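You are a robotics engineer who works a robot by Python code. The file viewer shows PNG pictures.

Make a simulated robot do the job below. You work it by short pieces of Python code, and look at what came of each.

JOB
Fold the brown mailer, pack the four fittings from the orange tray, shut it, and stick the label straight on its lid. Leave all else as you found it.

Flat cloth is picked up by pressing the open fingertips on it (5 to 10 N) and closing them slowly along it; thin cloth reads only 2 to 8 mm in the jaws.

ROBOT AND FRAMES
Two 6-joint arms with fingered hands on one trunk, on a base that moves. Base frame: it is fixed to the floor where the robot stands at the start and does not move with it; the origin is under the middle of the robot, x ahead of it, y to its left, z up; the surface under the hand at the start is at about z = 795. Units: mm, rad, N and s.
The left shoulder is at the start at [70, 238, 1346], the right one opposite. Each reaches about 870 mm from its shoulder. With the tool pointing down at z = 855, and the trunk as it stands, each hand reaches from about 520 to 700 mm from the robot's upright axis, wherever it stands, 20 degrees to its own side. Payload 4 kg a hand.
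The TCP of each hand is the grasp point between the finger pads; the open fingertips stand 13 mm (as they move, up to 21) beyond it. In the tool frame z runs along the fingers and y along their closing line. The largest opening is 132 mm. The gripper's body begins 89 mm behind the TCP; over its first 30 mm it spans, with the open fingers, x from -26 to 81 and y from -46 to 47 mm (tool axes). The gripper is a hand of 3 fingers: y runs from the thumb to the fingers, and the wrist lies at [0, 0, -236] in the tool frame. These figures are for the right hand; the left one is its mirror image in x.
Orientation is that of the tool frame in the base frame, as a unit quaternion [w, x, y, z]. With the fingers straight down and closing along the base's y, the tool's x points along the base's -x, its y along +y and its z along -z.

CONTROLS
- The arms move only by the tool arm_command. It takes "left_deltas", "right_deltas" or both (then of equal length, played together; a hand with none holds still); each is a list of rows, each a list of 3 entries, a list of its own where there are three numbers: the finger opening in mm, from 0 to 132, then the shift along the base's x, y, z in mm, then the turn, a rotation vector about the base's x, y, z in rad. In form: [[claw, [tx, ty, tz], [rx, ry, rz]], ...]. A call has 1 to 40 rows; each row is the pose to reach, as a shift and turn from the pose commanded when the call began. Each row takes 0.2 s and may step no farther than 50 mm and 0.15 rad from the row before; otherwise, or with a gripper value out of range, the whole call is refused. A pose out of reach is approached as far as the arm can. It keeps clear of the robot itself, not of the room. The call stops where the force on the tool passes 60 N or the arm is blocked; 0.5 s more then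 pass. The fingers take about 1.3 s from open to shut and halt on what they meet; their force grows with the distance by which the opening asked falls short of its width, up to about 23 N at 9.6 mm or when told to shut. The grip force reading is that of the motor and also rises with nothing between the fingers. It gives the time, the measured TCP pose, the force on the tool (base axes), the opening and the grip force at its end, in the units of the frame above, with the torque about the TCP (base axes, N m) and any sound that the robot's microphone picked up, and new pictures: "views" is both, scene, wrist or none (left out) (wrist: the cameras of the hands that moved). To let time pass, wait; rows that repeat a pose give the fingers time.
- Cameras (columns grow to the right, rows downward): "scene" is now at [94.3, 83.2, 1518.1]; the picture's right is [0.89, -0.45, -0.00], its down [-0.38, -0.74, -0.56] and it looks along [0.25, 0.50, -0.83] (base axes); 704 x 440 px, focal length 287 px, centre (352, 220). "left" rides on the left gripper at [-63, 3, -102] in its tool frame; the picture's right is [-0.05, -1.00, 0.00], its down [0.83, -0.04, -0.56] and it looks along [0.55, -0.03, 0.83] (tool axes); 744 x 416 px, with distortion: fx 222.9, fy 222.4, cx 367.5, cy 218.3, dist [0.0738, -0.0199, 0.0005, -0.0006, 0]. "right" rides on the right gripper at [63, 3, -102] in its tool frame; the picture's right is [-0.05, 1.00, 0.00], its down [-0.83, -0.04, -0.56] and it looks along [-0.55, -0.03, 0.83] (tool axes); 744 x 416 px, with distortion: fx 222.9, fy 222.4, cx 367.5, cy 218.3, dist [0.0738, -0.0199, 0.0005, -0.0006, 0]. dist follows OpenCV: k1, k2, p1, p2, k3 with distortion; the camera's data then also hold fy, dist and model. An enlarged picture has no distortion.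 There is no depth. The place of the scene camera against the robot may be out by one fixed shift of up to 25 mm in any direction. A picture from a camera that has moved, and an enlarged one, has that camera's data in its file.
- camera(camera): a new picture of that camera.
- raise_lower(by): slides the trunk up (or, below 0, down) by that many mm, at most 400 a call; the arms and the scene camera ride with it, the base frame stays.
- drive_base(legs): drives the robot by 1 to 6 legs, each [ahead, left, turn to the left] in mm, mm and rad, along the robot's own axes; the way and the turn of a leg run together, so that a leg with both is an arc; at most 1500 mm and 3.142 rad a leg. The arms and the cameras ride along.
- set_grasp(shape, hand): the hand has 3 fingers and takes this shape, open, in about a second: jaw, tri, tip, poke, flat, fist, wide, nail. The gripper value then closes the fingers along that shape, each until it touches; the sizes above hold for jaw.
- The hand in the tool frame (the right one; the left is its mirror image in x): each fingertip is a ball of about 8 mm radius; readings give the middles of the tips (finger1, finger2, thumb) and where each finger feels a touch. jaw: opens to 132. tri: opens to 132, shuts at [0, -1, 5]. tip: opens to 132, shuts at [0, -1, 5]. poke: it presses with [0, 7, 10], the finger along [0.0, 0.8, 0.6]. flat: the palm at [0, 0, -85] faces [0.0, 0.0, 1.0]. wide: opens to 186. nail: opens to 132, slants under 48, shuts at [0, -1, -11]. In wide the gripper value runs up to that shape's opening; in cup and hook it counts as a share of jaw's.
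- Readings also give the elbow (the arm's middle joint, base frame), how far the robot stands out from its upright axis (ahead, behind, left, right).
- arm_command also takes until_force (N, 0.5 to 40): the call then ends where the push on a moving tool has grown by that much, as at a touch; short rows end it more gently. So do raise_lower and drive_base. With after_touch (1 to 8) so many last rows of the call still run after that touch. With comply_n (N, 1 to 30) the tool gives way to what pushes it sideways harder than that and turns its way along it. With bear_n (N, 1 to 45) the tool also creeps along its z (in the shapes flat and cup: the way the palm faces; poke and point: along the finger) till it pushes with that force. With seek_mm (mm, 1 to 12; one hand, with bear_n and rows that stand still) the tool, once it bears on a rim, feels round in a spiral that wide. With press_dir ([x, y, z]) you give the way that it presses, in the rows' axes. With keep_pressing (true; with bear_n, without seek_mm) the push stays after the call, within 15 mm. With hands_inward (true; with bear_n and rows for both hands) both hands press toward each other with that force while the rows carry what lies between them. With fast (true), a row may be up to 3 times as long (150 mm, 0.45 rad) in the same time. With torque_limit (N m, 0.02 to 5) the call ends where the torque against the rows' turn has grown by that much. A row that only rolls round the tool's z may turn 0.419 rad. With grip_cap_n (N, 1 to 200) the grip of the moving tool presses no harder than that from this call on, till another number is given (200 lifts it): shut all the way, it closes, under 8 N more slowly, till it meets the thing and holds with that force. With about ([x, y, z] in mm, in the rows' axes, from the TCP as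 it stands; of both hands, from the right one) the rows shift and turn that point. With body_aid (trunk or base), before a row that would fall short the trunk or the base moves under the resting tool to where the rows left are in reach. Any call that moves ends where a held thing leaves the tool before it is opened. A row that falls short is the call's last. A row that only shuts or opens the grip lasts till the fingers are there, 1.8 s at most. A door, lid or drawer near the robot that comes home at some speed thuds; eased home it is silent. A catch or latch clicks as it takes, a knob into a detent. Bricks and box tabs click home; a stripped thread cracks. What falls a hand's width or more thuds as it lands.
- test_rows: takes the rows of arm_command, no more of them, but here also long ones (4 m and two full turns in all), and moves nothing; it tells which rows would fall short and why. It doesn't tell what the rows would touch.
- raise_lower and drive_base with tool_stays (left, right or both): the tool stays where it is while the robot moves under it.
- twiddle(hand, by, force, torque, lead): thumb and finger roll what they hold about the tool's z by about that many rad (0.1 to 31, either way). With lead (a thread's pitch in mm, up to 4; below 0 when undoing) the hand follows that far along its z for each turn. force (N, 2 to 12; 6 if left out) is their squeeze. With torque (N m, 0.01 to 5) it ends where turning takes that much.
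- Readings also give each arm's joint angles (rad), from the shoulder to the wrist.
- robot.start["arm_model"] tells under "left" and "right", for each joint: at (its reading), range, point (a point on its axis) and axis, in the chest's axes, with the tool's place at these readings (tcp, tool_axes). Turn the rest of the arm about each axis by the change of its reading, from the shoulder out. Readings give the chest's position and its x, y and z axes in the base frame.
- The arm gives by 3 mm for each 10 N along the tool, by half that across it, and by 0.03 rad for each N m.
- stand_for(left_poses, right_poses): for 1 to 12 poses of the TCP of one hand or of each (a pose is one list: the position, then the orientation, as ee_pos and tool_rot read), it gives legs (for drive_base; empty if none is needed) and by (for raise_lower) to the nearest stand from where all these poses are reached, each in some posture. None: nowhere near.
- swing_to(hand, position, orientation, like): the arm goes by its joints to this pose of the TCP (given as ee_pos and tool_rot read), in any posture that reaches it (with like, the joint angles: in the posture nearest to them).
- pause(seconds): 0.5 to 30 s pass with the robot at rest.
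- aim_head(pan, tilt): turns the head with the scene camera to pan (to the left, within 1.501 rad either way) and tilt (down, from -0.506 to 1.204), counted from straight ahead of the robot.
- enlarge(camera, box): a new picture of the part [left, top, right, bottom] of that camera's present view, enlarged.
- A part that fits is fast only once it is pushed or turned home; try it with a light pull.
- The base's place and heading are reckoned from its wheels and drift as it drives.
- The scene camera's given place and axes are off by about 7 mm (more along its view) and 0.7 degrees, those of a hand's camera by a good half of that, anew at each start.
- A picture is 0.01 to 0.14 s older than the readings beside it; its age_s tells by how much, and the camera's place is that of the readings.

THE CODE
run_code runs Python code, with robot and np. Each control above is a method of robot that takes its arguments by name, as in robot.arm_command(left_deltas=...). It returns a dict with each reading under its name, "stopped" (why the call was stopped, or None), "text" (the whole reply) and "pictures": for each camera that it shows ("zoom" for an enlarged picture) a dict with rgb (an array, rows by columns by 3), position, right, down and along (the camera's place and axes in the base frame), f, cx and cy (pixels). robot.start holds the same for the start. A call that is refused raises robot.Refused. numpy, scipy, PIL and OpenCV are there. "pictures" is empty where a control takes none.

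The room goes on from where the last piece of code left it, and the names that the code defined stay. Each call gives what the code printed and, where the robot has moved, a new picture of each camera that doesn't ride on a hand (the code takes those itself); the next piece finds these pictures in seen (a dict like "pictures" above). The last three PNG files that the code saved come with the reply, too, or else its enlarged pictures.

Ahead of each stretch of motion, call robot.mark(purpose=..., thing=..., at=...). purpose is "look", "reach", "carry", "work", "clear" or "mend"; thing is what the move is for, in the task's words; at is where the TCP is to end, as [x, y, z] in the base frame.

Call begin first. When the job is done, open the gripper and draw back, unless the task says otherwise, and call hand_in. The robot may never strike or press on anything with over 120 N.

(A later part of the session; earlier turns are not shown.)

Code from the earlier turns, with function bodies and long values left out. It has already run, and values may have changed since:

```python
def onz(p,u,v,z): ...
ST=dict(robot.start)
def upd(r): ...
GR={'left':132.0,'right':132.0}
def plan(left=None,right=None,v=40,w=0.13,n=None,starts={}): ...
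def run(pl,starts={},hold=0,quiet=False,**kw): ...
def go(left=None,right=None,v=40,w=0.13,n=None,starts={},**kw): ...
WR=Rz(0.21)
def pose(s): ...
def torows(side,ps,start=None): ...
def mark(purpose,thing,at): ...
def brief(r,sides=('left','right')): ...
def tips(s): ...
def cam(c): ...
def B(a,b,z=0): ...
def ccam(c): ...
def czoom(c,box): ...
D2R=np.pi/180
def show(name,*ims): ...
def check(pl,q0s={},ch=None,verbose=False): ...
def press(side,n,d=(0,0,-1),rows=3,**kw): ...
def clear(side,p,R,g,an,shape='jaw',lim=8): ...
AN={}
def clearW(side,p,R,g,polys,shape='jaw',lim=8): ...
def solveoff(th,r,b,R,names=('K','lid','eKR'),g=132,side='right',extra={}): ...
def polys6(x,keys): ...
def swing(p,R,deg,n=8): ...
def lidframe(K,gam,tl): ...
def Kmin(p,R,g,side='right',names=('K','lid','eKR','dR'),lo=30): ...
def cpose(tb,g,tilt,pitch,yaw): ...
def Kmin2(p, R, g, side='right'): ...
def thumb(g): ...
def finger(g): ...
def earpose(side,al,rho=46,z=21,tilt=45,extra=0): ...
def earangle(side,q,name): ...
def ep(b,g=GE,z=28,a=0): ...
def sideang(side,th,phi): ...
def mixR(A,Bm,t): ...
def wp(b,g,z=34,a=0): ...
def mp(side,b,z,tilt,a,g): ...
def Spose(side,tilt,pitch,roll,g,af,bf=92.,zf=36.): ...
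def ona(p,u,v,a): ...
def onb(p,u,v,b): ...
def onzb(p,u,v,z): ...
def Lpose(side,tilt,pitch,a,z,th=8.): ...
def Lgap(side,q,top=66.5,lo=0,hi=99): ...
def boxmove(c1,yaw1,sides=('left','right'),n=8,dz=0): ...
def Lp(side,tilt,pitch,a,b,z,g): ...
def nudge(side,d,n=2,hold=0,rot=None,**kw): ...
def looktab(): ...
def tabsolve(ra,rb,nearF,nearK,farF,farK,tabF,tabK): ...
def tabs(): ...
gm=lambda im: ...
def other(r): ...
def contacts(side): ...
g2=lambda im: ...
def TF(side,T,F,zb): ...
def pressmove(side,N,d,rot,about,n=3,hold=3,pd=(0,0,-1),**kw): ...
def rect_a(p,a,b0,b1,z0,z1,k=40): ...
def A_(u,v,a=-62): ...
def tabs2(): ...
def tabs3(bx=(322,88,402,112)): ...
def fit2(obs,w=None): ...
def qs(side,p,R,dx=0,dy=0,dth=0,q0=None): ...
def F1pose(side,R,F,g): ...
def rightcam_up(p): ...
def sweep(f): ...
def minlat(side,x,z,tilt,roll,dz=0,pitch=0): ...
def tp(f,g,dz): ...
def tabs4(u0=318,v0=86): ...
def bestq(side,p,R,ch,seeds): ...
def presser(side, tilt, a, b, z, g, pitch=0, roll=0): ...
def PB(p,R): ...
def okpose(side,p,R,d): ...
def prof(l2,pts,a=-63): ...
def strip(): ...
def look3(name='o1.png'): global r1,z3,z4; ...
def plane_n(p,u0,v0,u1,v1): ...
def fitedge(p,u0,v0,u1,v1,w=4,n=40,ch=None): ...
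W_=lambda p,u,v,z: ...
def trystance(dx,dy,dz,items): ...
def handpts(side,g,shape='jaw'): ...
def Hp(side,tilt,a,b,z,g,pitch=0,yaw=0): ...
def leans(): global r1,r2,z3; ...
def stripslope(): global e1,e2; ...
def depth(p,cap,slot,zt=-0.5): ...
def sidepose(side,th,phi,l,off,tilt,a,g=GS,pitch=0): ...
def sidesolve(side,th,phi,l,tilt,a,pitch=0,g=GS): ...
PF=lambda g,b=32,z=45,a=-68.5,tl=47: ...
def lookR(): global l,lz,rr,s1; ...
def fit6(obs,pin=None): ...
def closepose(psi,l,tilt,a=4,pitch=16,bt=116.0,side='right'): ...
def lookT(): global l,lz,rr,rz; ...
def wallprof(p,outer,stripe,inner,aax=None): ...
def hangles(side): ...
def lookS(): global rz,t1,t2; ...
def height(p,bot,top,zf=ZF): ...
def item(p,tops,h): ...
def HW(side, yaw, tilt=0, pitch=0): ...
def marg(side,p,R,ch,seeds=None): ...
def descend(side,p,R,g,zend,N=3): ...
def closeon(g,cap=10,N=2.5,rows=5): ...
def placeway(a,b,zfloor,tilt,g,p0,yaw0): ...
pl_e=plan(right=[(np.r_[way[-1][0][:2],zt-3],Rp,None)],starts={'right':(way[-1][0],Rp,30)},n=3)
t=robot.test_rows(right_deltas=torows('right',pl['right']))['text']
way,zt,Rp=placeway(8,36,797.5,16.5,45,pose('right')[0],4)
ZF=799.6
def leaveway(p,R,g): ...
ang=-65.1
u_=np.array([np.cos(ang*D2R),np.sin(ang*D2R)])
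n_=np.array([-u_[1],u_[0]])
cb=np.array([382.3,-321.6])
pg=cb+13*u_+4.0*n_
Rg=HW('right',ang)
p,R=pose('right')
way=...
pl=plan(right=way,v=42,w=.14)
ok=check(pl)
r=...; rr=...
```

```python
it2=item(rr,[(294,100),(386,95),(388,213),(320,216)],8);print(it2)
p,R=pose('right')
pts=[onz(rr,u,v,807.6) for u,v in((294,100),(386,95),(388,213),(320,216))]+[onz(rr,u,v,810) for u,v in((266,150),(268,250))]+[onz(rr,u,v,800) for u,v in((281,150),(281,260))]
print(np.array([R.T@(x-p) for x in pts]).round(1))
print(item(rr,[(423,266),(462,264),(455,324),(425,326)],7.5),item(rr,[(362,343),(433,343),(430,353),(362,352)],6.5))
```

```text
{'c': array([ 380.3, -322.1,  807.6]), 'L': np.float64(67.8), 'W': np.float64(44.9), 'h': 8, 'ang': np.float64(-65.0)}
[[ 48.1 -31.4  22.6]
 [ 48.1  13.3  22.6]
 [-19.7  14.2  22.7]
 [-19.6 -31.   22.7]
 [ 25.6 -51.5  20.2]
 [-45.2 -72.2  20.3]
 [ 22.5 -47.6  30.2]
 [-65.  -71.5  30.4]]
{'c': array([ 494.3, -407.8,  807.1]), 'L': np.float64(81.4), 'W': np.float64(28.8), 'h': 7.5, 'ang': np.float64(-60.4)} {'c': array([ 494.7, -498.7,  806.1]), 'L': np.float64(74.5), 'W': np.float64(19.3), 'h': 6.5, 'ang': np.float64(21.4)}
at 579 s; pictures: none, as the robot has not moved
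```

```python
pg=p+R@np.array([2.5,-5,0])
mark('reach','screw covers pack',np.r_[pg[:2],813])
r=go(right=[(np.r_[pg[:2],824],R,56),(np.r_[pg[:2],808],R,56)],v=5,until_force=2.5);other(r);print(tips('right').round(1))
if pose('right')[0][2]<816.5:
    mark('work','screw covers pack',pose('right')[0])
    d=WR@(R@np.array([0,-3.5,0]));rows=[[g,[float(x) for x in d*f],[0,0,0]] for g,f in((48,.6),(30,1),(30,1),(30,1),(30,1))]
    r=upd(robot.arm_command(right_deltas=rows,grip_cap_n=10,bear_n=2.5));GR['right']=30.;brief(r,['right'])
    p,R=pose('right');mark('carry','screw covers pack',p+[0,0,25])
    r=go(right=[(p+[2,-2,24],R,30)],n=3);other(r)
rr=ccam('right');show('o1.png',rr['rgb'])
```

```text
right 5 rows; err 0.0 margins [1.27 0.87 0.92 2.38 0.28 2.56] body 0.624 jump 0.01 q_end [ 0.12  0.46  0.    1.56  0.46 -1.68 -0.44]
t 580.9 stopped: stopped in row 5 (right hand): the force on the tool changed by as much as was asked; the commanded pose now lies on the row's line, as far along as the tool got
  left [ 433.5  187.5 1010. ] F [-0.4 -0.5  0. ] M [-0.03 -0.   -0.03] w 43.1 gf 0.1
  right [ 387.2 -332.8  813.3] F [0.4 0.4 1.4] M [ 0.07 -0.05  0.  ] w 56.4 gf 0.0
  > right_touch: [[13.0, 36.6, 15.3], -, -]
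["stopped in row 5 (right hand): the force on the tool changed by as much as was asked; the commanded pose now lies on the row's line, as far along as the tool got"]
[[ 414.6 -306.4  808.2]
 [ 424.2 -329.   809.2]
 [ 353.6 -348.1  808.8]]
t 582.1 stopped: None
  right [ 383.6 -333.6  813.1] F [-0.5  0.1  4.1] M [ 0.01 -0.02 -0.02] w 41.6 gf 9.9
  > left_mean force: [-0.02, -0.25, 0.16]
  > right_mean force: [0.04, 0.16, 2.04]
  > right_touch: [[12.4, 21.7, 5.2], [-11.8, 22.0, 4.4], [0.8, -21.5, 4.0]]
right 3 rows; err 0.0 margins [1.26 0.89 0.89 2.35 0.27 2.58] body 0.651 jump 0.02 q_end [ 0.12  0.51  0.    1.63  0.51 -1.74 -0.41]
t 583.1 stopped: stopped in row 3 (right hand): the held thing left the tool; the commanded pose is now the measured one
  left [ 432.9  187.4 1008.7] F [ 0.  -0.4 -0.3] M [-0.01 -0.01  0.  ] w 43.1 gf 0.1
  right [ 385.7 -334.7  826.6] F [ 0.1  0.8 -0.5] M [ 0.01  0.01 -0.05] w 26.9 gf 9.3
['stopped in row 3 (right hand): the held thing left the tool; the commanded pose is now the measured one']
at 583 s; pictures: scene, o1.png
```

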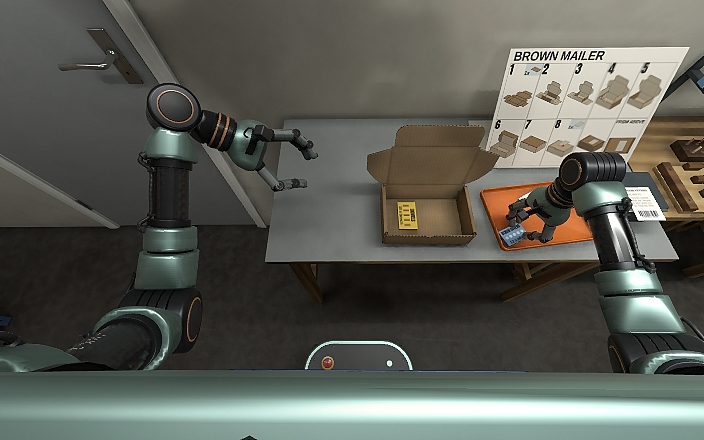

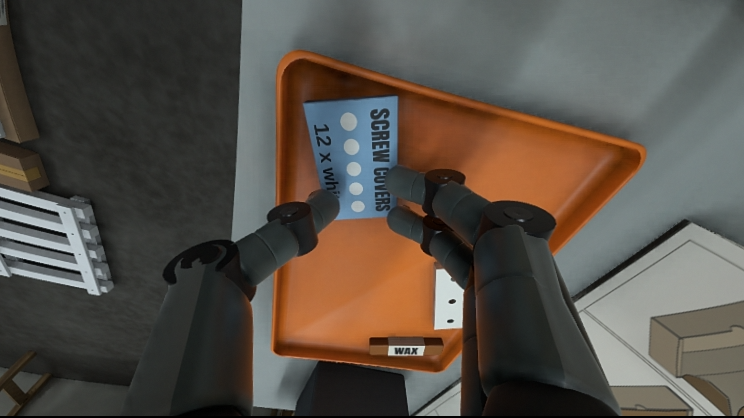

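```python
p,R=pose('right')
pts=[onz(rr,u,v,807) for u,v in((304,102),(397,96),(392,216),(330,220))];T=np.array([R.T@(x-p) for x in pts]);print(T.round(1))
yc=(T[0,1]+T[1,1])/2;xc=(T[0,0]+T[2,0])/2
pg=p+R@np.array([xc-8,yc+3.5,0]);print(pg)
mark('mend','screw covers pack',np.r_[pg[:2],813])
r=go(right=[(np.r_[pg[:2],826],R,56)],n=3,hold=1)
r=go(right=[(np.r_[pg[:2],808],R,56)],v=5,until_force=3);other(r);print(tips('right').round(1))
if pose('right')[0][2]<816.5:
    d=WR@(R@np.array([0,-3.2,0]));rows=[[g,[float(x) for x in d*f],[0,0,0]] for g,f in((48,.6),(30,1),(30,1),(30,1),(30,1),(30,1),(30,1))]
    r=upd(robot.arm_command(right_deltas=rows,grip_cap_n=5,bear_n=9));GR['right']=30.;brief(r,['right']);print(ST['right_fingertips'],tips('right').round(1))
z=czoom('right',[280,130,460,260]);show('o1.png',g2(z['rgb']))
```

```text
[[ 49.3 -25.2  19.5]
 [ 49.4  18.4  19.5]
 [-17.7  16.6  19.6]
 [-18.5 -23.6  19.6]]
[ 382.54 -327.52  826.59]
right 3 rows; err 0.0 margins [1.26 0.89 0.89 2.37 0.28 2.58] body 0.645 jump 0.02 q_end [ 0.1   0.48  0.    1.63  0.48 -1.72 -0.41]
t 584.2 stopped: None
  left [ 432.7  187.4 1008.7] F [-0.3 -0.   0.1] M [0.03 0.01 0.  ] w 43.1 gf 0.0
  right [ 380.  -326.9  824.4] F [-0.5  0.   0.6] M [-0.03 -0.    0.03] w 55.1 gf 0.1
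right 4 rows; err 0.0 margins [1.25 0.86 0.89 2.38 0.3  2.57] body 0.622 jump 0.02 q_end [ 0.1   0.46  0.    1.58  0.46 -1.68 -0.43]
t 585.7 stopped: stopped in row 4 (right hand): the force on the tool changed by as much as was asked; the commanded pose now lies on the row's line, as far along as the tool got
  left [ 433.4  186.4 1009.8] F [0.3 0.4 0.2] M [-0.   -0.07  0.01] w 43.1 gf 0.1
  right [ 384.4 -327.9  812.9] F [-0.   0.7  0.8] M [ 0.02 -0.02  0.02] w 56.1 gf 0.0
  > right_touch: [[13.0, 35.9, 15.0], -, -]
["stopped in row 4 (right hand): the force on the tool changed by as much as was asked; the commanded pose now lies on the row's line, as far along as the tool got"]
[[ 412.6 -302.8  807.9]
 [ 421.5 -323.5  807.4]
 [ 351.  -343.2  809.3]]
t 587.3 stopped: None
  right [ 382.4 -327.9  814. ] F [1.3 0.  9.7] M [-0.04  0.05 -0.02] w 42.7 gf 4.9
  > left_mean force: [0.32, 0.11, 0.06]
  > right_mean force: [0.11, -0.09, 9.02]
  > right_touch: [[13.4, 26.1, 10.6], [-9.8, 25.7, 10.6], [0.7, -28.6, 11.8]]
[[12.1, 29.3, 4.9], [-11.6, 29.3, 5.2], [0.0, -28.7, 3.5]] [[ 404.  -304.7  809.1]
 [ 413.9 -326.2  808.9]
 [ 356.4 -339.9  810.4]]
at 587 s; pictures: scene, o1.png
```

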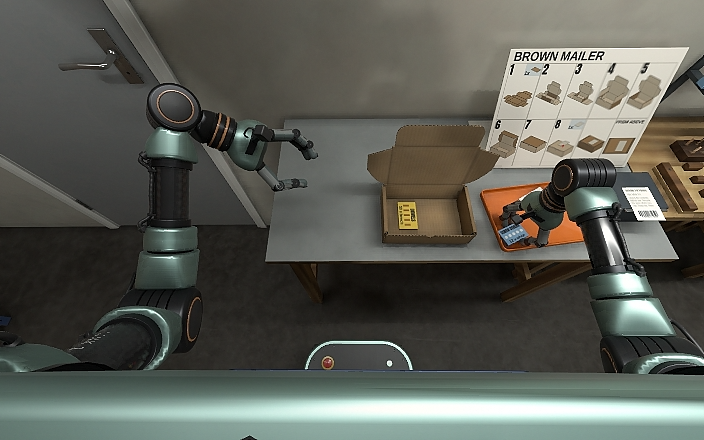

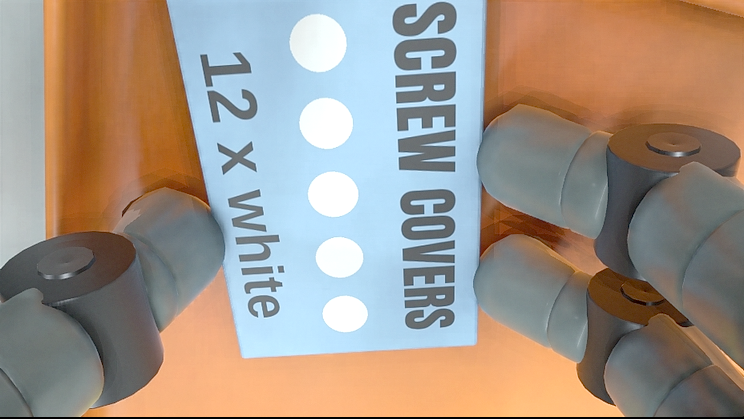

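```python
r=press('right',1.0,rows=3)
p,R=pose('right');z=p[2]+0.8
way=[(np.array([392,-340,z]),HW('right',-62),30),(np.array([406,-372,z]),HW('right',-35),30),(np.array([414,-396,z]),HW('right',0),30)]
mark('mend','screw covers pack',way[-1][0])
r=go(right=way,v=14,w=.12);other(r)
rr=ccam('right');z=czoom('right',[270,90,470,270]);show('o1.png',g2(z['rgb']));print(tips('right').round(1))
```

```text
t 588.2 stopped: None
  left [ 433.4  186.8 1009.5] F [ 0.7 -0.1 -0.9] M [-0.04  0.02  0.  ] w 43.1 gf 0.0
  right [ 380.1 -327.1  813.2] F [-0.2  0.   0.1] M [ 0.02  0.02 -0.05] w 41.3 gf 4.7
  > left_mean force: [-0.32, -0.11, 0.01]
  > right_mean force: [0.52, -0.02, 4.24]
  > right_touch: [[11.7, 21.8, 5.5], [-10.9, 23.2, 6.0], [0.0, -23.3, 6.1]]
right 11 rows; err 0.0 margins [1.28 0.88 0.96 2.33 0.32 1.3 ] body 0.64 jump 0.13 q_end [ 0.25  0.56  0.    1.34  0.54 -1.62 -1.7 ]
t 591.5 stopped: None
  left [ 433.4  186.5 1009.4] F [-0.1 -0.6  0.3] M [-0.01 -0.01 -0.02] w 43.1 gf 0.2
  right [ 414.6 -398.4  815.1] F [ 0.4 -0.2 -0.1] M [-0.01 -0.02  0.01] w 41.3 gf 5.0
  > right_touch: [[11.5, 22.6, 5.5], [-11.9, 21.7, 4.3], [0.2, -22.0, 5.4]]
[]
[[ 402.7 -369.8  809.5]
 [ 426.7 -369.9  809.7]
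 [ 414.4 -427.   811.4]]
at 591 s; pictures: scene, o1.png
```

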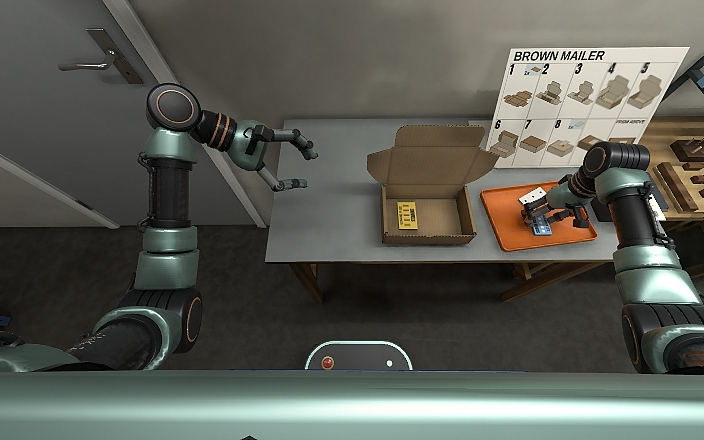

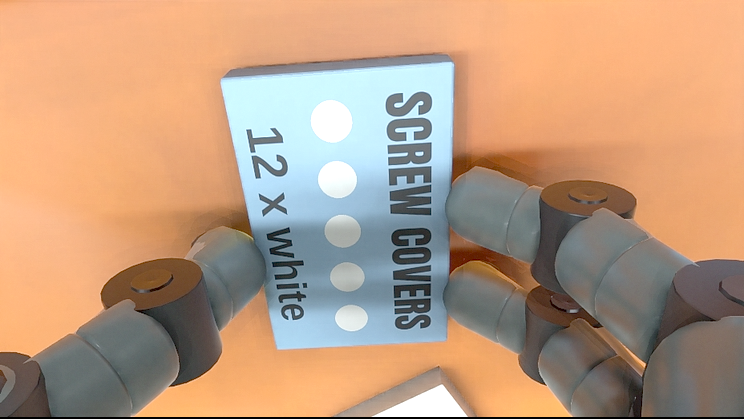

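```python
z0=z;p,R=pose('right');mark('carry','screw covers pack',p+[0,0,8])
r=go(right=[(p+[0,0,7],R,30)],n=3,hold=5);other(r);print(ST['right_fingertips'])
z=czoom('right',[270,90,470,270]);show('o1.png',g2(z['rgb']),np.clip(np.abs(z['rgb'].astype(int)-z0['rgb'])*3,0,255).astype(np.uint8))
```

```text
right 3 rows; err 0.0 margins [1.4  0.97 1.17 2.31 0.37 1.31] body 0.725 jump 0.01 q_end [ 0.25  0.57  0.    1.35  0.56 -1.63 -1.69]
t 593.1 stopped: None
  left [ 433.4  186.5 1009.4] F [-0.7  0.   0.4] M [-0.04  0.02  0.01] w 43.1 gf 0.1
  right [ 415.9 -395.8  820.8] F [-0.2 -0.8 -0.4] M [-0.01  0.   -0.01] w 41.3 gf 4.8
  > left_mean force: [-0.04, 0.13, 0.11]
  > right_mean force: [-0.12, 0.38, 0.03]
  > right_touch: [[10.0, 21.9, 5.3], [-12.2, 22.5, 4.7], [-0.4, -22.1, 5.2]]
[]
[[12.0, 28.5, 5.8], [-12.0, 28.5, 5.6], [0.0, -28.7, 3.5]]
at 593 s; pictures: scene, o1.png
```

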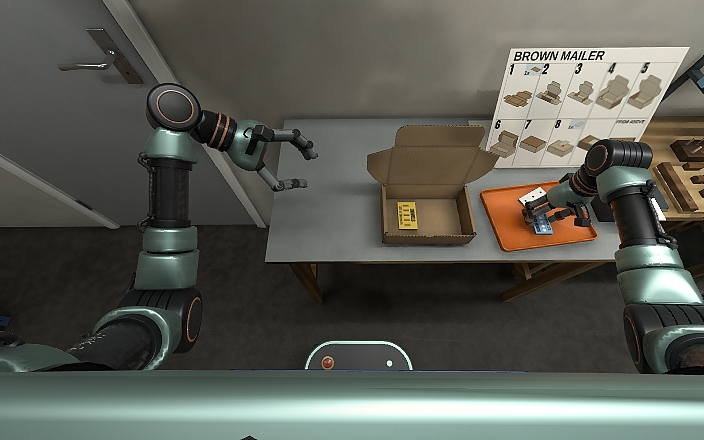

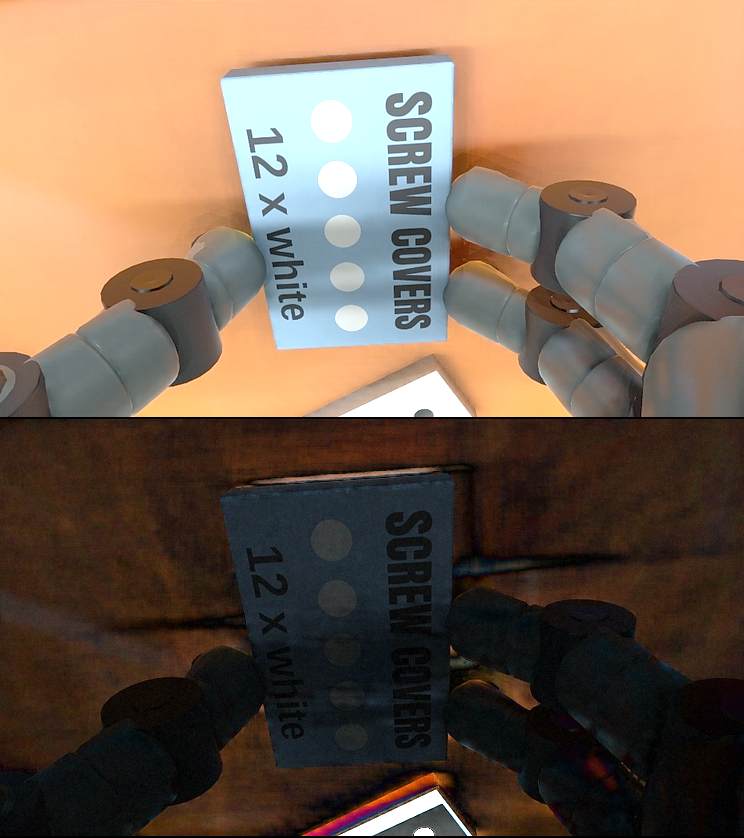

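```python
def carry_to(a,b,zfloor,tilt,w,name,g,yaw0=0,v=34):
    way,zt,Rp=placeway(a,b,zfloor,tilt,w,pose('right')[0],yaw0)
    way=[(pose('right')[0]+[0,2,22],None,None)]+way
    way[2]=(way[2][0],HW('right',yaw0*.25,max(10,tilt-2),12),None)
    pl=plan(right=way,v=v);ok=check(pl);cl=[clear('right',p,R,w+2,AN,lim=7) for p,R,g_ in pl['right']];print(cl)
    t=robot.test_rows(right_deltas=torows('right',pl['right']))['text'];print(t[:80])
    if not(ok and t.startswith('every')): return None
    mark('carry',name,np.r_[way[-1][0][:2],zt]);r=run(pl);other(r)
    if r['stopped']: return r
    r=descend('right',way[-1][0],Rp,g,zt-5,2);other(r);return r
def letgo(w,name):
    p,R=pose('right');mark('clear',name,p+[0,0,25])
    r=go(right=[(p+[0,0,1.5],R,w+5),(p+[0,0,4],R,w+11)],starts={'right':(p,R,w)},n=3);other(r)
r=carry_to(12,-27,797.5,9,42,'screw covers pack',30)
if r and 'force on the tool changed' in (r['stopped'] or ''): letgo(42,'screw covers pack')
rr=ccam('right');show('o1.png',g2(rr['rgb']))
```

```text
right 11 rows; err 0.0 margins [1.21 0.37 0.55 2.11 0.15 1.37] body 0.125 jump 0.16 q_end [ 0.25 -0.04  0.    1.55  0.12 -1.78 -1.54]
[{}, {}, {}, {}, {}, {}, {}, {}, {}, {}, {}]
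every row is in reach
right fingertips at the last pose, as now bent (base frame
t 596.4 stopped: None
  left [ 433.4  187.3 1009.3] F [ 0.4 -0.1 -0.9] M [ 0.01  0.01 -0.02] w 43.1 gf 0.1
  right [ 435.  -125.9  826.4] F [0.5 1.9 0.1] M [ 0.02 -0.   -0.05] w 41.4 gf 4.8
  > right_touch: [[11.4, 21.7, 5.4], [-11.4, 22.0, 5.3], [-0.4, -22.5, 6.1]]
[]
right 3 rows; err 0.0 margins [1.4  0.37 0.97 2.73 0.24 1.45] body 0.132 jump 0.03 q_end [ 0.25 -0.03  0.    1.51  0.13 -1.74 -1.55]
t 597.7 stopped: stopped in row 3 (right hand): the force on the tool changed by as much as was asked; the commanded pose now lies on the row's line, as far along as the tool got
  left [ 433.6  187.1 1009.4] F [0.3 0.  0.4] M [-0.01 -0.01 -0.01] w 43.1 gf 0.1
  right [ 433.4 -124.6  816.1] F [ 0.1 -0.6  0.9] M [-0.   -0.05  0.02] w 41.2 gf 5.1
  > right_touch: [[11.1, 22.6, 5.6], [-12.6, 21.8, 4.6], [1.1, -23.5, 6.9]]
["stopped in row 3 (right hand): the force on the tool changed by as much as was asked; the commanded pose now lies on the row's line, as far along as the tool got"]
right 3 rows; err 0.0 margins [1.4  0.37 0.98 2.74 0.24 1.46] body 0.13 jump 0.02 q_end [ 0.25 -0.03  0.    1.54  0.12 -1.77 -1.54]
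t 598.7 stopped: None
  left [ 433.9  187.2 1008.2] F [-0.3  0.1 -0.7] M [ 0.01 -0.   -0.02] w 43.1 gf 0.0
  right [ 433.  -124.3  820.7] F [-0.3 -0.6  0.3] M [0.01 0.01 0.04] w 50.5 gf 0.0
  > right_touch: [-, -, [-0.1, -67.4, -47.7]]
[]
at 599 s; pictures: scene, o1.png
```

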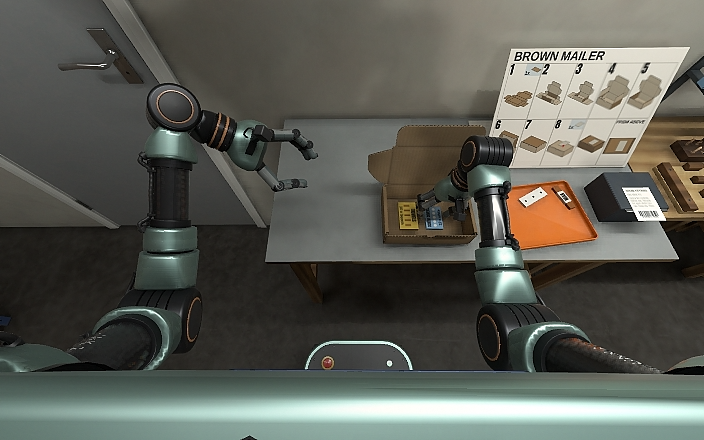

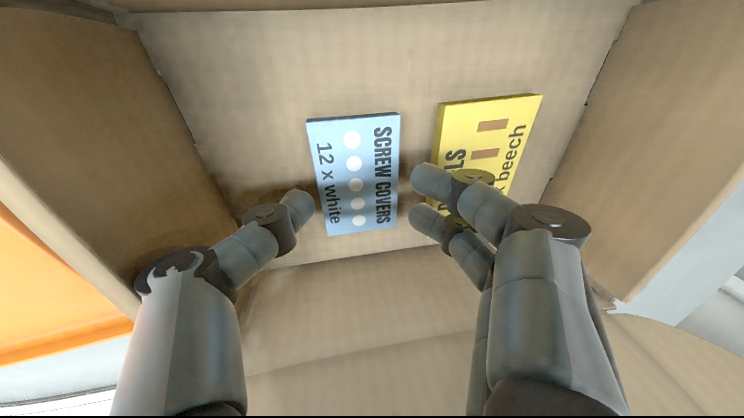

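```python
bl=item(rr,[(306,122),(400,115),(396,226),(328,236)],8.5+797.5-ZF);print(bl)
ang=-60.4;u_=np.array([np.cos(ang*D2R),np.sin(ang*D2R)]);n_=np.array([-u_[1],u_[0]]);cb=np.array([494.3,-407.5])
pg=cb-9*u_-3*n_;Rg=HW('right',ang)
p,R=pose('right')
way=[(p+[0,3,3],R,50),(p+[0,6,16],R,48),(p+[-6,6,48],R,42),(np.array([408,-140,896.]),HW('right',0,13,10),42),(np.array([402,-265,898.]),HW('right',-22,8,10),42),(np.r_[pg+[-28,20],870],HW('right',-52,2,4),42),(np.r_[pg,832],Rg,42)]
pl=plan(right=way,v=40,w=.14);ok=check(pl);print([clear('right',*P,AN,lim=8) for P in pl['right']])
if ok:
    mark('reach','white three-hole block',np.r_[pg,813]);r=run(pl);other(r)
    rr=ccam('right');z=czoom('right',[250,70,550,300]);show('o1.png',rr['rgb'],g2(z['rgb']));print(tips('right').round(1))
```

```text
{'c': array([ 426.1, -123.2,  806. ]), 'L': np.float64(66.8), 'W': np.float64(44.2), 'h': 6.4, 'ang': np.float64(-0.6)}
right 11 rows; err 0.0 margins [1.24 0.35 0.58 2.19 0.11 1.47] body 0.107 jump 0.3 q_end [ 0.56  0.46  0.    0.98  0.38 -1.59 -0.77]
[{}, {}, {}, {}, {}, {}, {}, {}, {}, {}, {}]
t 602.2 stopped: None
  left [ 431.9  187.4 1009.9] F [ 0.3 -0.2 -0.5] M [-0.01  0.01  0.02] w 43.1 gf 0.0
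  right [ 488.8 -400.3  831.5] F [-0.1  0.2  0.2] M [ 0.   -0.04  0.03] w 41.4 gf 0.1
[]
[[ 508.3 -375.7  825.5]
 [ 519.8 -396.4  826.6]
 [ 462.4 -415.5  827.5]]
at 602 s; pictures: scene, o1.png
```

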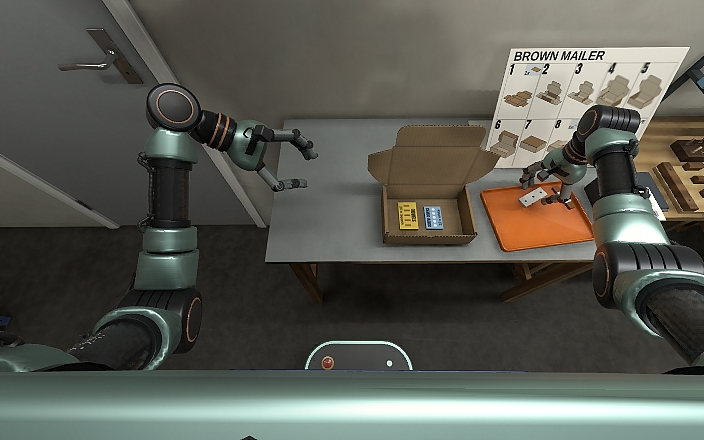

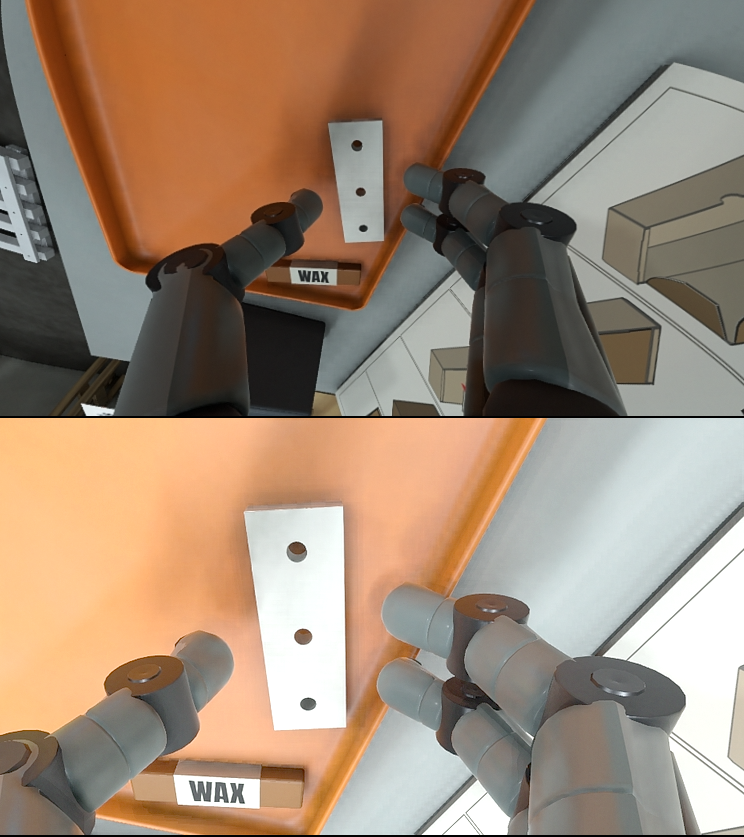

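```python
p,R=pose('right')
pts=[onz(z,u,v,807) for u,v in((245,93),(343,87),(346,309),(274,311))]+[onz(z,u,v,800) for u,v in((512,10),(432,160),(362,290))]+[onz(z,u,v,810) for u,v in((534,10),(453,160),(378,300))]
print(np.array([R.T@(x-p) for x in pts]).round(1))
print(item(z,[(133,354),(304,362),(302,390),(131,381)],7))
print([onz(z,u,v,810).round(0) for u,v in((110,400),(250,413))],[onz(rr,u,v,810).round(0) for u,v in((280,296),(345,305))],[onz(rr,u,v,800).round(0) for u,v in((280,286),(345,295))])
```

```text
[[ 38.3 -16.6  24.3]
 [ 38.3  11.5  24.4]
 [-43.8  11.   24.7]
 [-43.2 -17.6  24.6]
 [ 54.   58.5  31.4]
 [ 12.7  40.8  31.5]
 [-40.1  18.   31.7]
 [ 54.2  60.   21.4]
 [ 16.   44.6  21.5]
 [-37.6  23.1  21.7]]
{'c': array([ 487.2, -490.8,  806.6]), 'L': np.float64(75.9), 'W': np.float64(18.2), 'h': 7, 'ang': np.float64(22.4)}
[array([ 448., -527.,  810.]), array([ 509., -507.,  810.])] [array([ 469., -523.,  810.]), array([ 524., -511.,  810.])] [array([ 466., -524.,  800.]), array([ 523., -511.,  800.])]
at 602 s; pictures: none, as the robot has not moved
```

```python
def pick(pg,R,gopen,gclose,name,cap=5):
    mark('reach',name,np.r_[pg[:2],813])
    r=go(right=[(np.r_[pg[:2],823],R,gopen),(np.r_[pg[:2],807],R,gopen)],v=5,until_force=2.5);other(r);print(tips('right').round(1))
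    if pose('right')[0][2]>816.5: return False
    mark('work',name,pose('right')[0]);closeon(gclose,cap,3,7);print(ST['right_fingertips'])
    p,R=pose('right');mark('carry',name,p+[0,0,9])
    r=go(right=[(p+[0,0,9],R,gclose)],n=3);other(r);return not r['stopped']
okp=pick(p+R@np.array([7.5,-5.3,0]),R,38,14,'white three-hole block')
z=czoom('right',[270,70,470,290]);show('o1.png',g2(z['rgb']))
```

```text
right 6 rows; err 0.0 margins [1.67 0.84 0.94 2.48 0.42 2.23] body 0.652 jump 0.02 q_end [ 0.52  0.44  0.    0.97  0.38 -1.53 -0.77]
t 604.0 stopped: stopped in row 6 (right hand): the force on the tool changed by as much as was asked; the commanded pose now lies on the row's line, as far along as the tool got
  left [ 432.3  187.5 1009.7] F [ 0.5  0.4 -1.2] M [-0.02 -0.01  0.  ] w 43.1 gf 0.0
  right [ 478.5 -396.5  814.2] F [-0.1 -0.4  1.4] M [ 0.02 -0.05  0.  ] w 38.8 gf 0.1
  > right_touch: [[12.8, 26.7, 14.0], -, -]
["stopped in row 6 (right hand): the force on the tool changed by as much as was asked; the commanded pose now lies on the row's line, as far along as the tool got"]
[[ 495.7 -372.8  809.6]
 [ 508.4 -393.2  809.7]
 [ 453.6 -410.7  810.2]]
t 606.0 stopped: None
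  right [ 478.6 -396.9  814.1] F [0.3 1.4 2.7] M [ 0.01  0.02 -0.02] w 24.8 gf 5.6
  > left_mean force: [-0.28, 0.1, 0.2]
  > right_mean force: [0.02, 0.51, 2.47]
  > right_touch: [[12.0, 15.7, 8.7], [-11.6, 14.4, 6.4], [0.1, -15.3, 7.0]]
[[12.7, 20.0, 4.8], [-11.6, 20.3, 4.9], [-0.1, -20.9, 4.3]]
right 3 rows; err 0.0 margins [1.66 0.85 0.98 2.47 0.42 2.24] body 0.66 jump 0.01 q_end [ 0.51  0.46  0.    1.04  0.39 -1.59 -0.75]
t 606.9 stopped: None
  left [ 432.   187.4 1009.9] F [-0.3 -0.4  0.4] M [0.01 0.02 0.  ] w 43.1 gf 0.0
  right [ 478.8 -396.4  819.1] F [ 0.4 -0.4 -0.4] M [-0.01  0.   -0.01] w 24.2 gf 4.6
  > right_touch: [[10.4, 14.6, 6.9], [-11.0, 13.5, 6.6], [-0.1, -14.2, 7.0]]
[]
at 607 s; pictures: scene, o1.png
```

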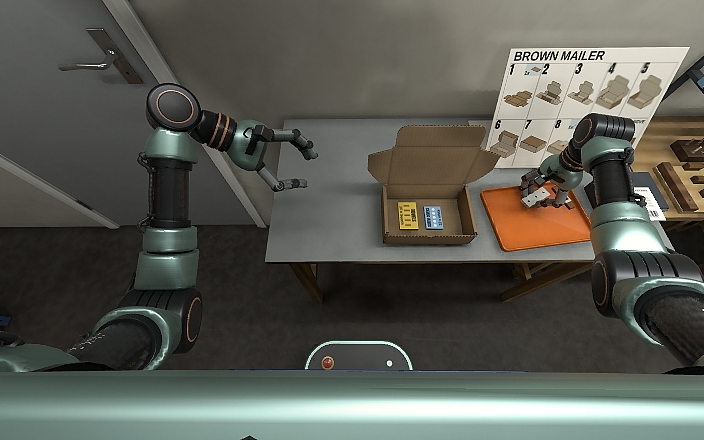

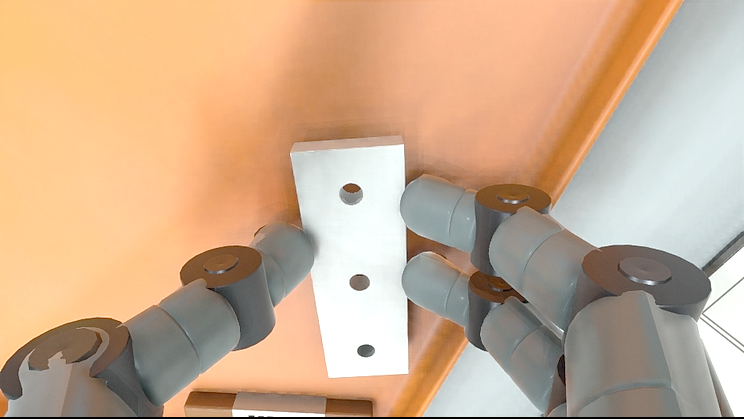

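```python
z0=z;p,R=pose('right')
r=go(right=[(p+[-3,-1,6],R,14)],n=3,hold=3);other(r)
z=czoom('right',[270,70,470,290]);show('o1.png',g2(z['rgb']),np.clip(np.abs(z['rgb'].astype(int)-z0['rgb'])*3,0,255).astype(np.uint8))
```

```text
right 3 rows; err 0.0 margins [1.64 0.86 1.   2.46 0.41 2.25] body 0.662 jump 0.01 q_end [ 0.49  0.46  0.    1.06  0.4  -1.6  -0.75]
t 608.6 stopped: None
  left [ 432.2  187.4 1009.7] F [0.6 0.5 0.2] M [-0.02 -0.01 -0.02] w 43.1 gf 0.1
  right [ 476.7 -397.1  824.7] F [-0.9  0.8 -0.6] M [ 0.02  0.03 -0.01] w 24.2 gf 4.9
  > left_mean force: [-0.16, 0.12, 0.01]
  > right_mean force: [-0.03, 0.08, -0.05]
  > right_touch: [[11.2, 14.0, 7.7], [-12.6, 13.7, 6.9], [0.4, -13.6, 6.8]]
[]
at 609 s; pictures: scene, o1.png
```

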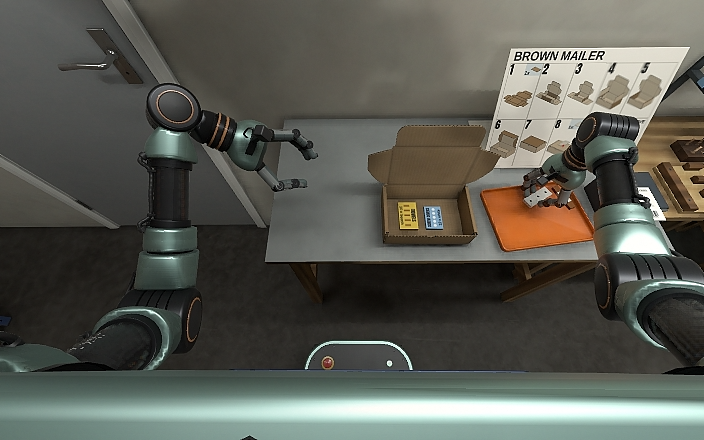

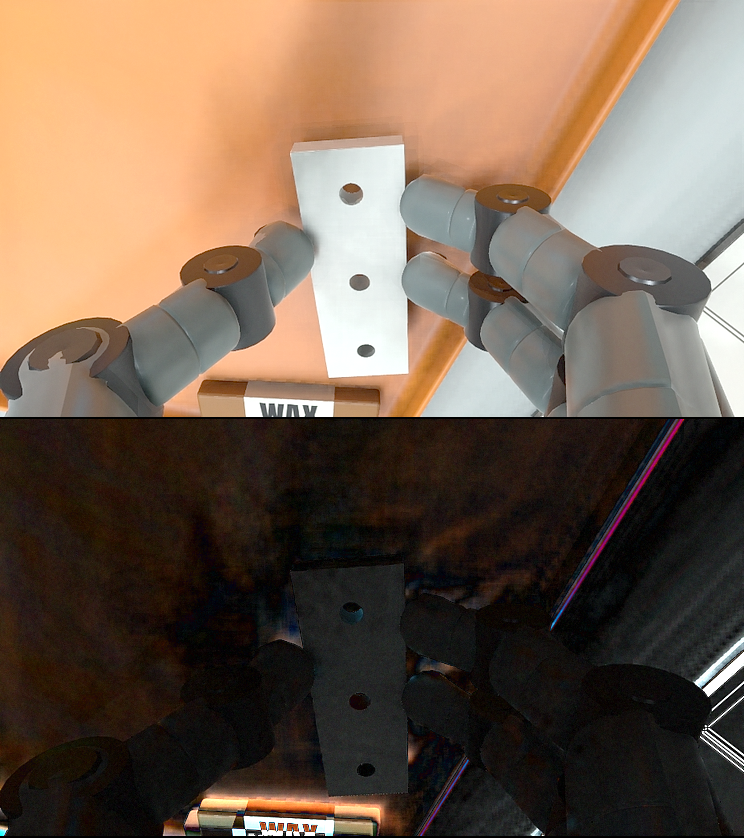

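```python
r=carry_to(0,42,806.3,18.5,25,'white three-hole block',14,yaw0=-55)
if r and 'force on the tool changed' in (r['stopped'] or ''): letgo(25,'white three-hole block')
rr=ccam('right');show('o1.png',g2(rr['rgb']))
```

```text
right 14 rows; err 0.0 margins [1.19 0.28 0.57 2.09 0.18 1.49] body 0.034 jump 0.16 q_end [ 0.21 -0.13  0.    1.6   0.2  -1.79 -1.51]
[{}, {}, {}, {}, {}, {}, {}, {}, {}, {}, {}, {}, {}, {}]
every row is in reach
right fingertips at the last pose, as now bent (base frame
t 612.4 stopped: None
  left [ 433.2  187.  1009.7] F [-0.3 -0.  -0.2] M [-0.01  0.02  0.01] w 43.1 gf 0.0
  right [421.5 -54.7 839.5] F [ 1.1 -0.7 -0.7] M [ 0.01 -0.01 -0.02] w 24.1 gf 5.0
  > right_touch: [[11.4, 14.1, 7.3], [-11.5, 14.1, 7.2], [0.2, -13.6, 6.8]]
[]
right 4 rows; err 0.0 margins [1.36 0.28 0.92 2.65 0.23 1.48] body 0.039 jump 0.02 q_end [ 0.21 -0.12  0.    1.56  0.21 -1.74 -1.52]
t 613.7 stopped: stopped in row 4 (right hand): the force on the tool changed by as much as was asked; the commanded pose now lies on the row's line, as far along as the tool got
  left [ 433.1  186.8 1009.9] F [-0.  -0.1  0.2] M [-0.03 -0.03 -0.02] w 43.1 gf 0.1
  right [423.1 -54.7 828.9] F [-0.7  0.   2.3] M [0.01 0.01 0.01] w 24.8 gf 4.8
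  > right_touch: [[11.4, 13.4, 6.8], [-11.1, 12.7, 7.6], [0.1, -14.6, 9.2]]
["stopped in row 4 (right hand): the force on the tool changed by as much as was asked; the commanded pose now lies on the row's line, as far along as the tool got"]
right 3 rows; err 0.0 margins [1.37 0.28 0.94 2.66 0.23 1.49] body 0.038 jump 0.01 q_end [ 0.22 -0.12  0.    1.58  0.2  -1.77 -1.51]
t 614.8 stopped: None
  left [ 433.   186.8 1009.9] F [ 0.7  0.1 -0.5] M [ 0.01 -0.03  0.  ] w 43.1 gf 0.0
  right [423.  -54.5 832.3] F [-0.7  0.9  0.3] M [-0.    0.04  0.01] w 35.6 gf 0.1
[]
at 615 s; pictures: scene, o1.png
```

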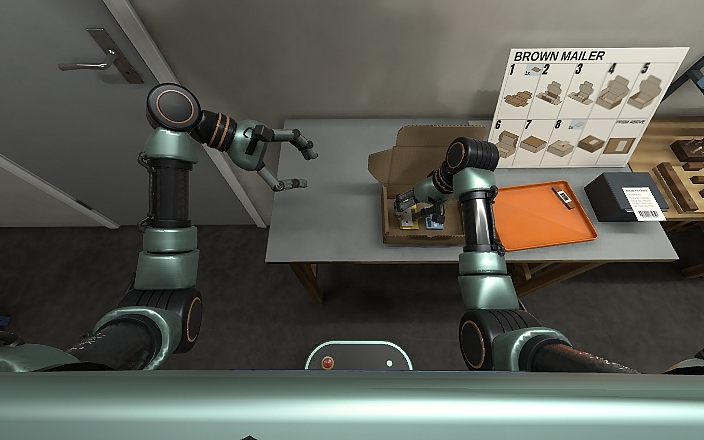

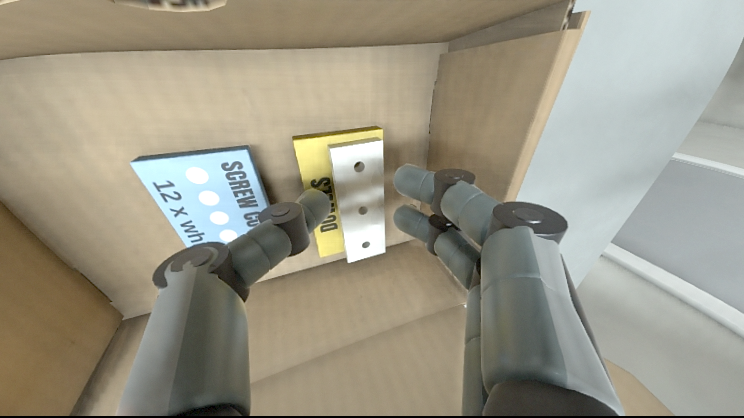

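```python
ang=21.5;u_=np.array([np.cos(ang*D2R),np.sin(ang*D2R)]);n_=np.array([-u_[1],u_[0]]);cb=np.array([490.,-493.])
pg=cb+4*u_+5*n_;Rg=HW('right',ang)
p,R=pose('right')
way=[(p+[-1,-2,14],R,34),(p+[-5,-10,42],R,32),(np.array([408,-100,896.]),HW('right',0,20,10),32),(np.array([402,-265,900.]),HW('right',6,10,10),32),(np.r_[pg+[-26,45],870],HW('right',18,2,4),32),(np.r_[pg,832],Rg,32)]
pl=plan(right=way,v=44,w=.14);ok=check(pl);print([clear('right',*P,AN,lim=8) for P in pl['right']])
if ok:
    mark('reach','wax stick',np.r_[pg,813]);r=run(pl);other(r)
    rr=ccam('right');z=czoom('right',[220,70,500,300]);show('o1.png',rr['rgb'],g2(z['rgb']));print(tips('right').round(1))
```

```text
right 12 rows; err 0.0 margins [1.23 0.3  0.47 2.11 0.11 0.58] body 0.055 jump 0.49 q_end [ 0.8   0.54  0.    0.51  0.37 -1.4  -2.43]
[{}, {}, {}, {}, {}, {}, {}, {}, {}, {}, {}, {}]
t 618.7 stopped: None
  left [ 433.4  187.2 1009.4] F [ 0.7 -0.1 -0.1] M [ 0.01 -0.02 -0.03] w 43.1 gf 0.1
  right [ 490.6 -486.8  831. ] F [-0.7 -0.7 -0.1] M [-0.   -0.01  0.  ] w 33.6 gf 0.0
[]
[[ 471.1 -469.1  826.1]
 [ 492.5 -459.7  825.7]
 [ 499.7 -509.   827.1]]
at 619 s; pictures: scene, o1.png
```

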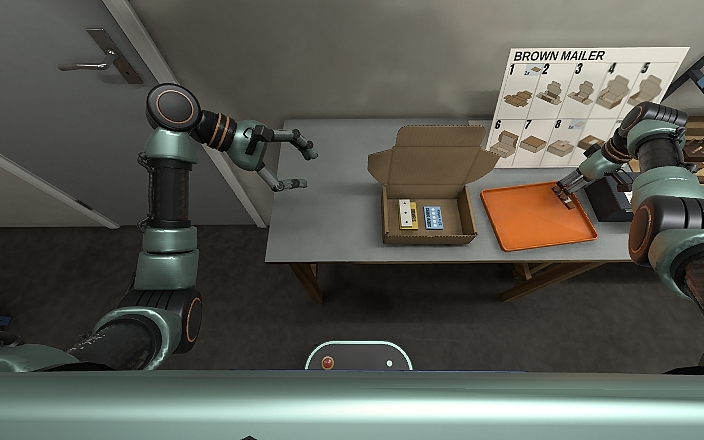

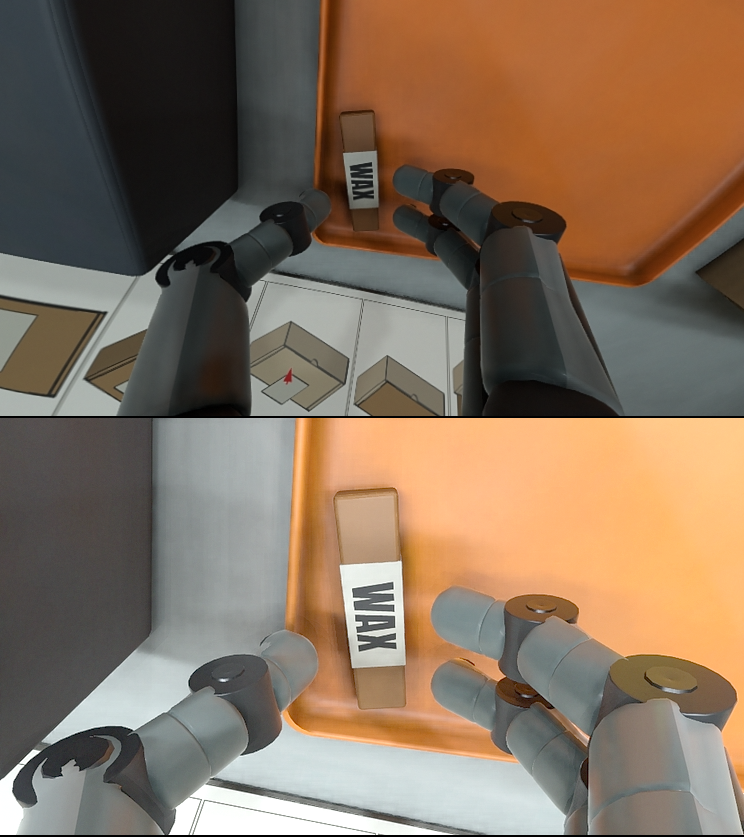

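```python
p,R=pose('right')
pts=[onz(z,u,v,806.5) for u,v in((333,77),(397,74),(406,289),(357,291))]+[onz(z,u,v,800) for u,v in((313,10),(307,150),(304,280))]+[onz(z,u,v,811) for u,v in((299,10),(292,150),(288,280))]+[onz(z,u,v,795.5) for u,v in((153,10),(151,212))]
print(np.array([R.T@(x-p) for x in pts]).round(1))
```

```text
[[ 38.8 -10.   24.5]
 [ 38.6   8.1  24.5]
 [-37.2   8.4  24.5]
 [-37.1 -10.4  24.5]
 [ 55.  -14.1  31. ]
 [ 16.5 -22.1  31. ]
 [-35.3 -31.8  31. ]
 [ 55.4 -16.   20. ]
 [ 20.2 -24.3  20. ]
 [-27.3 -34.5  20. ]
 [ 57.5 -60.2  35.5]
 [ -4.6 -84.4  35.5]]
at 619 s; pictures: none, as the robot has not moved
```

```python
def pick2(pg,R,gopen,gclose,name,cap=5,zmax=819):
    mark('reach',name,np.r_[pg[:2],813])
    r=go(right=[(np.r_[pg[:2],824],R,gopen),(np.r_[pg[:2],807],R,gopen)],v=5,until_force=2.5);other(r);print(tips('right').round(1))
    if pose('right')[0][2]>zmax: return False
    mark('work',name,pose('right')[0]);closeon(gclose,cap,3,7);print(ST['right_fingertips'])
    p,R=pose('right');mark('carry',name,p+[0,0,9])
    r=go(right=[(p+[-1,3,9],R,gclose)],n=3);other(r);return not r['stopped']
okp=pick2(p+R@np.array([-7,4.3,0]),R,30,4,'wax stick',4.5)
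z=czoom('right',[270,70,470,290]);show('o1.png',g2(z['rgb']))
```

```text
right 6 rows; err 0.4 margins [1.95 0.9  0.15 2.49 0.61 0.52] body 0.822 jump 0.13 q_end [ 0.95  0.5   0.    0.19  0.3  -1.21 -2.48]
t 620.5 stopped: stopped in row 6 (right hand): the force on the tool changed by as much as was asked; the commanded pose now lies on the row's line, as far along as the tool got
  left [ 433.5  187.1 1009.4] F [0.4 0.4 1.1] M [ 0.03 -0.01  0.01] w 43.1 gf 0.2
  right [ 496.9 -481.9  813.2] F [-0.9 -0.2  0.3] M [0.01 0.01 0.  ] w 30.0 gf 0.1
["stopped in row 6 (right hand): the force on the tool changed by as much as was asked; the commanded pose now lies on the row's line, as far along as the tool got"]
[[ 477.8 -464.7  807.2]
 [ 499.7 -455.7  807.5]
 [ 505.7 -504.3  809. ]]
t 623.1 stopped: None
  right [ 497.2 -482.2  813. ] F [-0.2  0.6  3. ] M [ 0.    0.02 -0.01] w 11.4 gf 4.8
  > left_mean force: [0.0, -0.3, -0.08]
  > right_mean force: [-0.59, 0.1, 3.2]
  > right_touch: [[11.6, 9.6, 7.8], [-12.4, 10.4, 6.2], [0.0, -10.3, 6.1]]
[[12.9, 13.2, 5.6], [-12.1, 16.2, 6.1], [-0.1, -15.6, 5.5]]
right 3 rows; err 0.0 margins [1.98 0.91 0.28 2.52 0.65 0.55] body 0.822 jump 0.08 q_end [ 0.83  0.52  0.    0.44  0.35 -1.35 -2.42]
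t 623.9 stopped: None
  left [ 433.6  187.2 1009.4] F [-0.6  0.3 -0.4] M [-0.03  0.03  0.01] w 43.1 gf 0.1
  right [ 494.9 -477.9  822.7] F [-0.4 -0.   0.7] M [-0.02 -0.02 -0.02] w 11.4 gf 4.1
  > right_touch: [[11.8, 7.7, 6.2], [-12.7, 9.4, 5.4], [-0.1, -8.9, 7.1]]
[]
at 624 s; pictures: scene, o1.png
```

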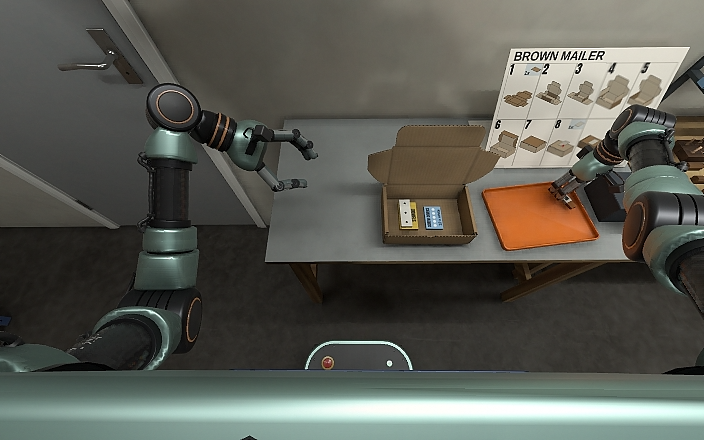

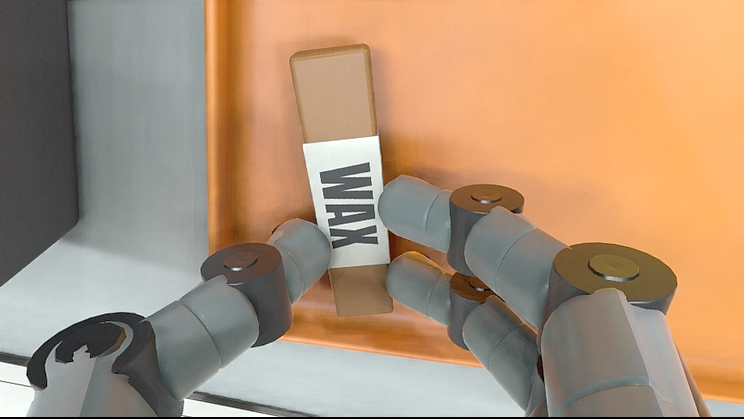

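```python
z0=z;p,R=pose('right')
r=go(right=[(p+[-4,8,6],R,4)],n=3,hold=2);other(r)
z=czoom('right',[270,70,470,290]);show('o1.png',g2(z['rgb']),np.clip(np.abs(z['rgb'].astype(int)-z0['rgb'])*3,0,255).astype(np.uint8))
```

```text
right 3 rows; err 0.0 margins [1.87 0.92 0.52 2.47 0.56 0.61] body 0.797 jump 0.05 q_end [ 0.72  0.53  0.    0.65  0.39 -1.45 -2.36]
t 625.0 stopped: None
  left [ 433.5  187.1 1009.3] F [-0.2  0.6  0.3] M [-0.01  0.    0.03] w 43.1 gf 0.1
  right [ 489.7 -470.7  827.4] F [ 0.6 -0.3  0.3] M [-0.01 -0.02  0.01] w 11.4 gf 3.8
  > left_mean force: [0.33, -0.31, -0.02]
  > right_mean force: [-0.33, 0.17, -0.45]
  > right_touch: [[11.4, 7.9, 5.9], [-11.8, 8.6, 6.3], [-0.3, -8.8, 6.8]]
[]
at 625 s; pictures: scene, o1.png
```

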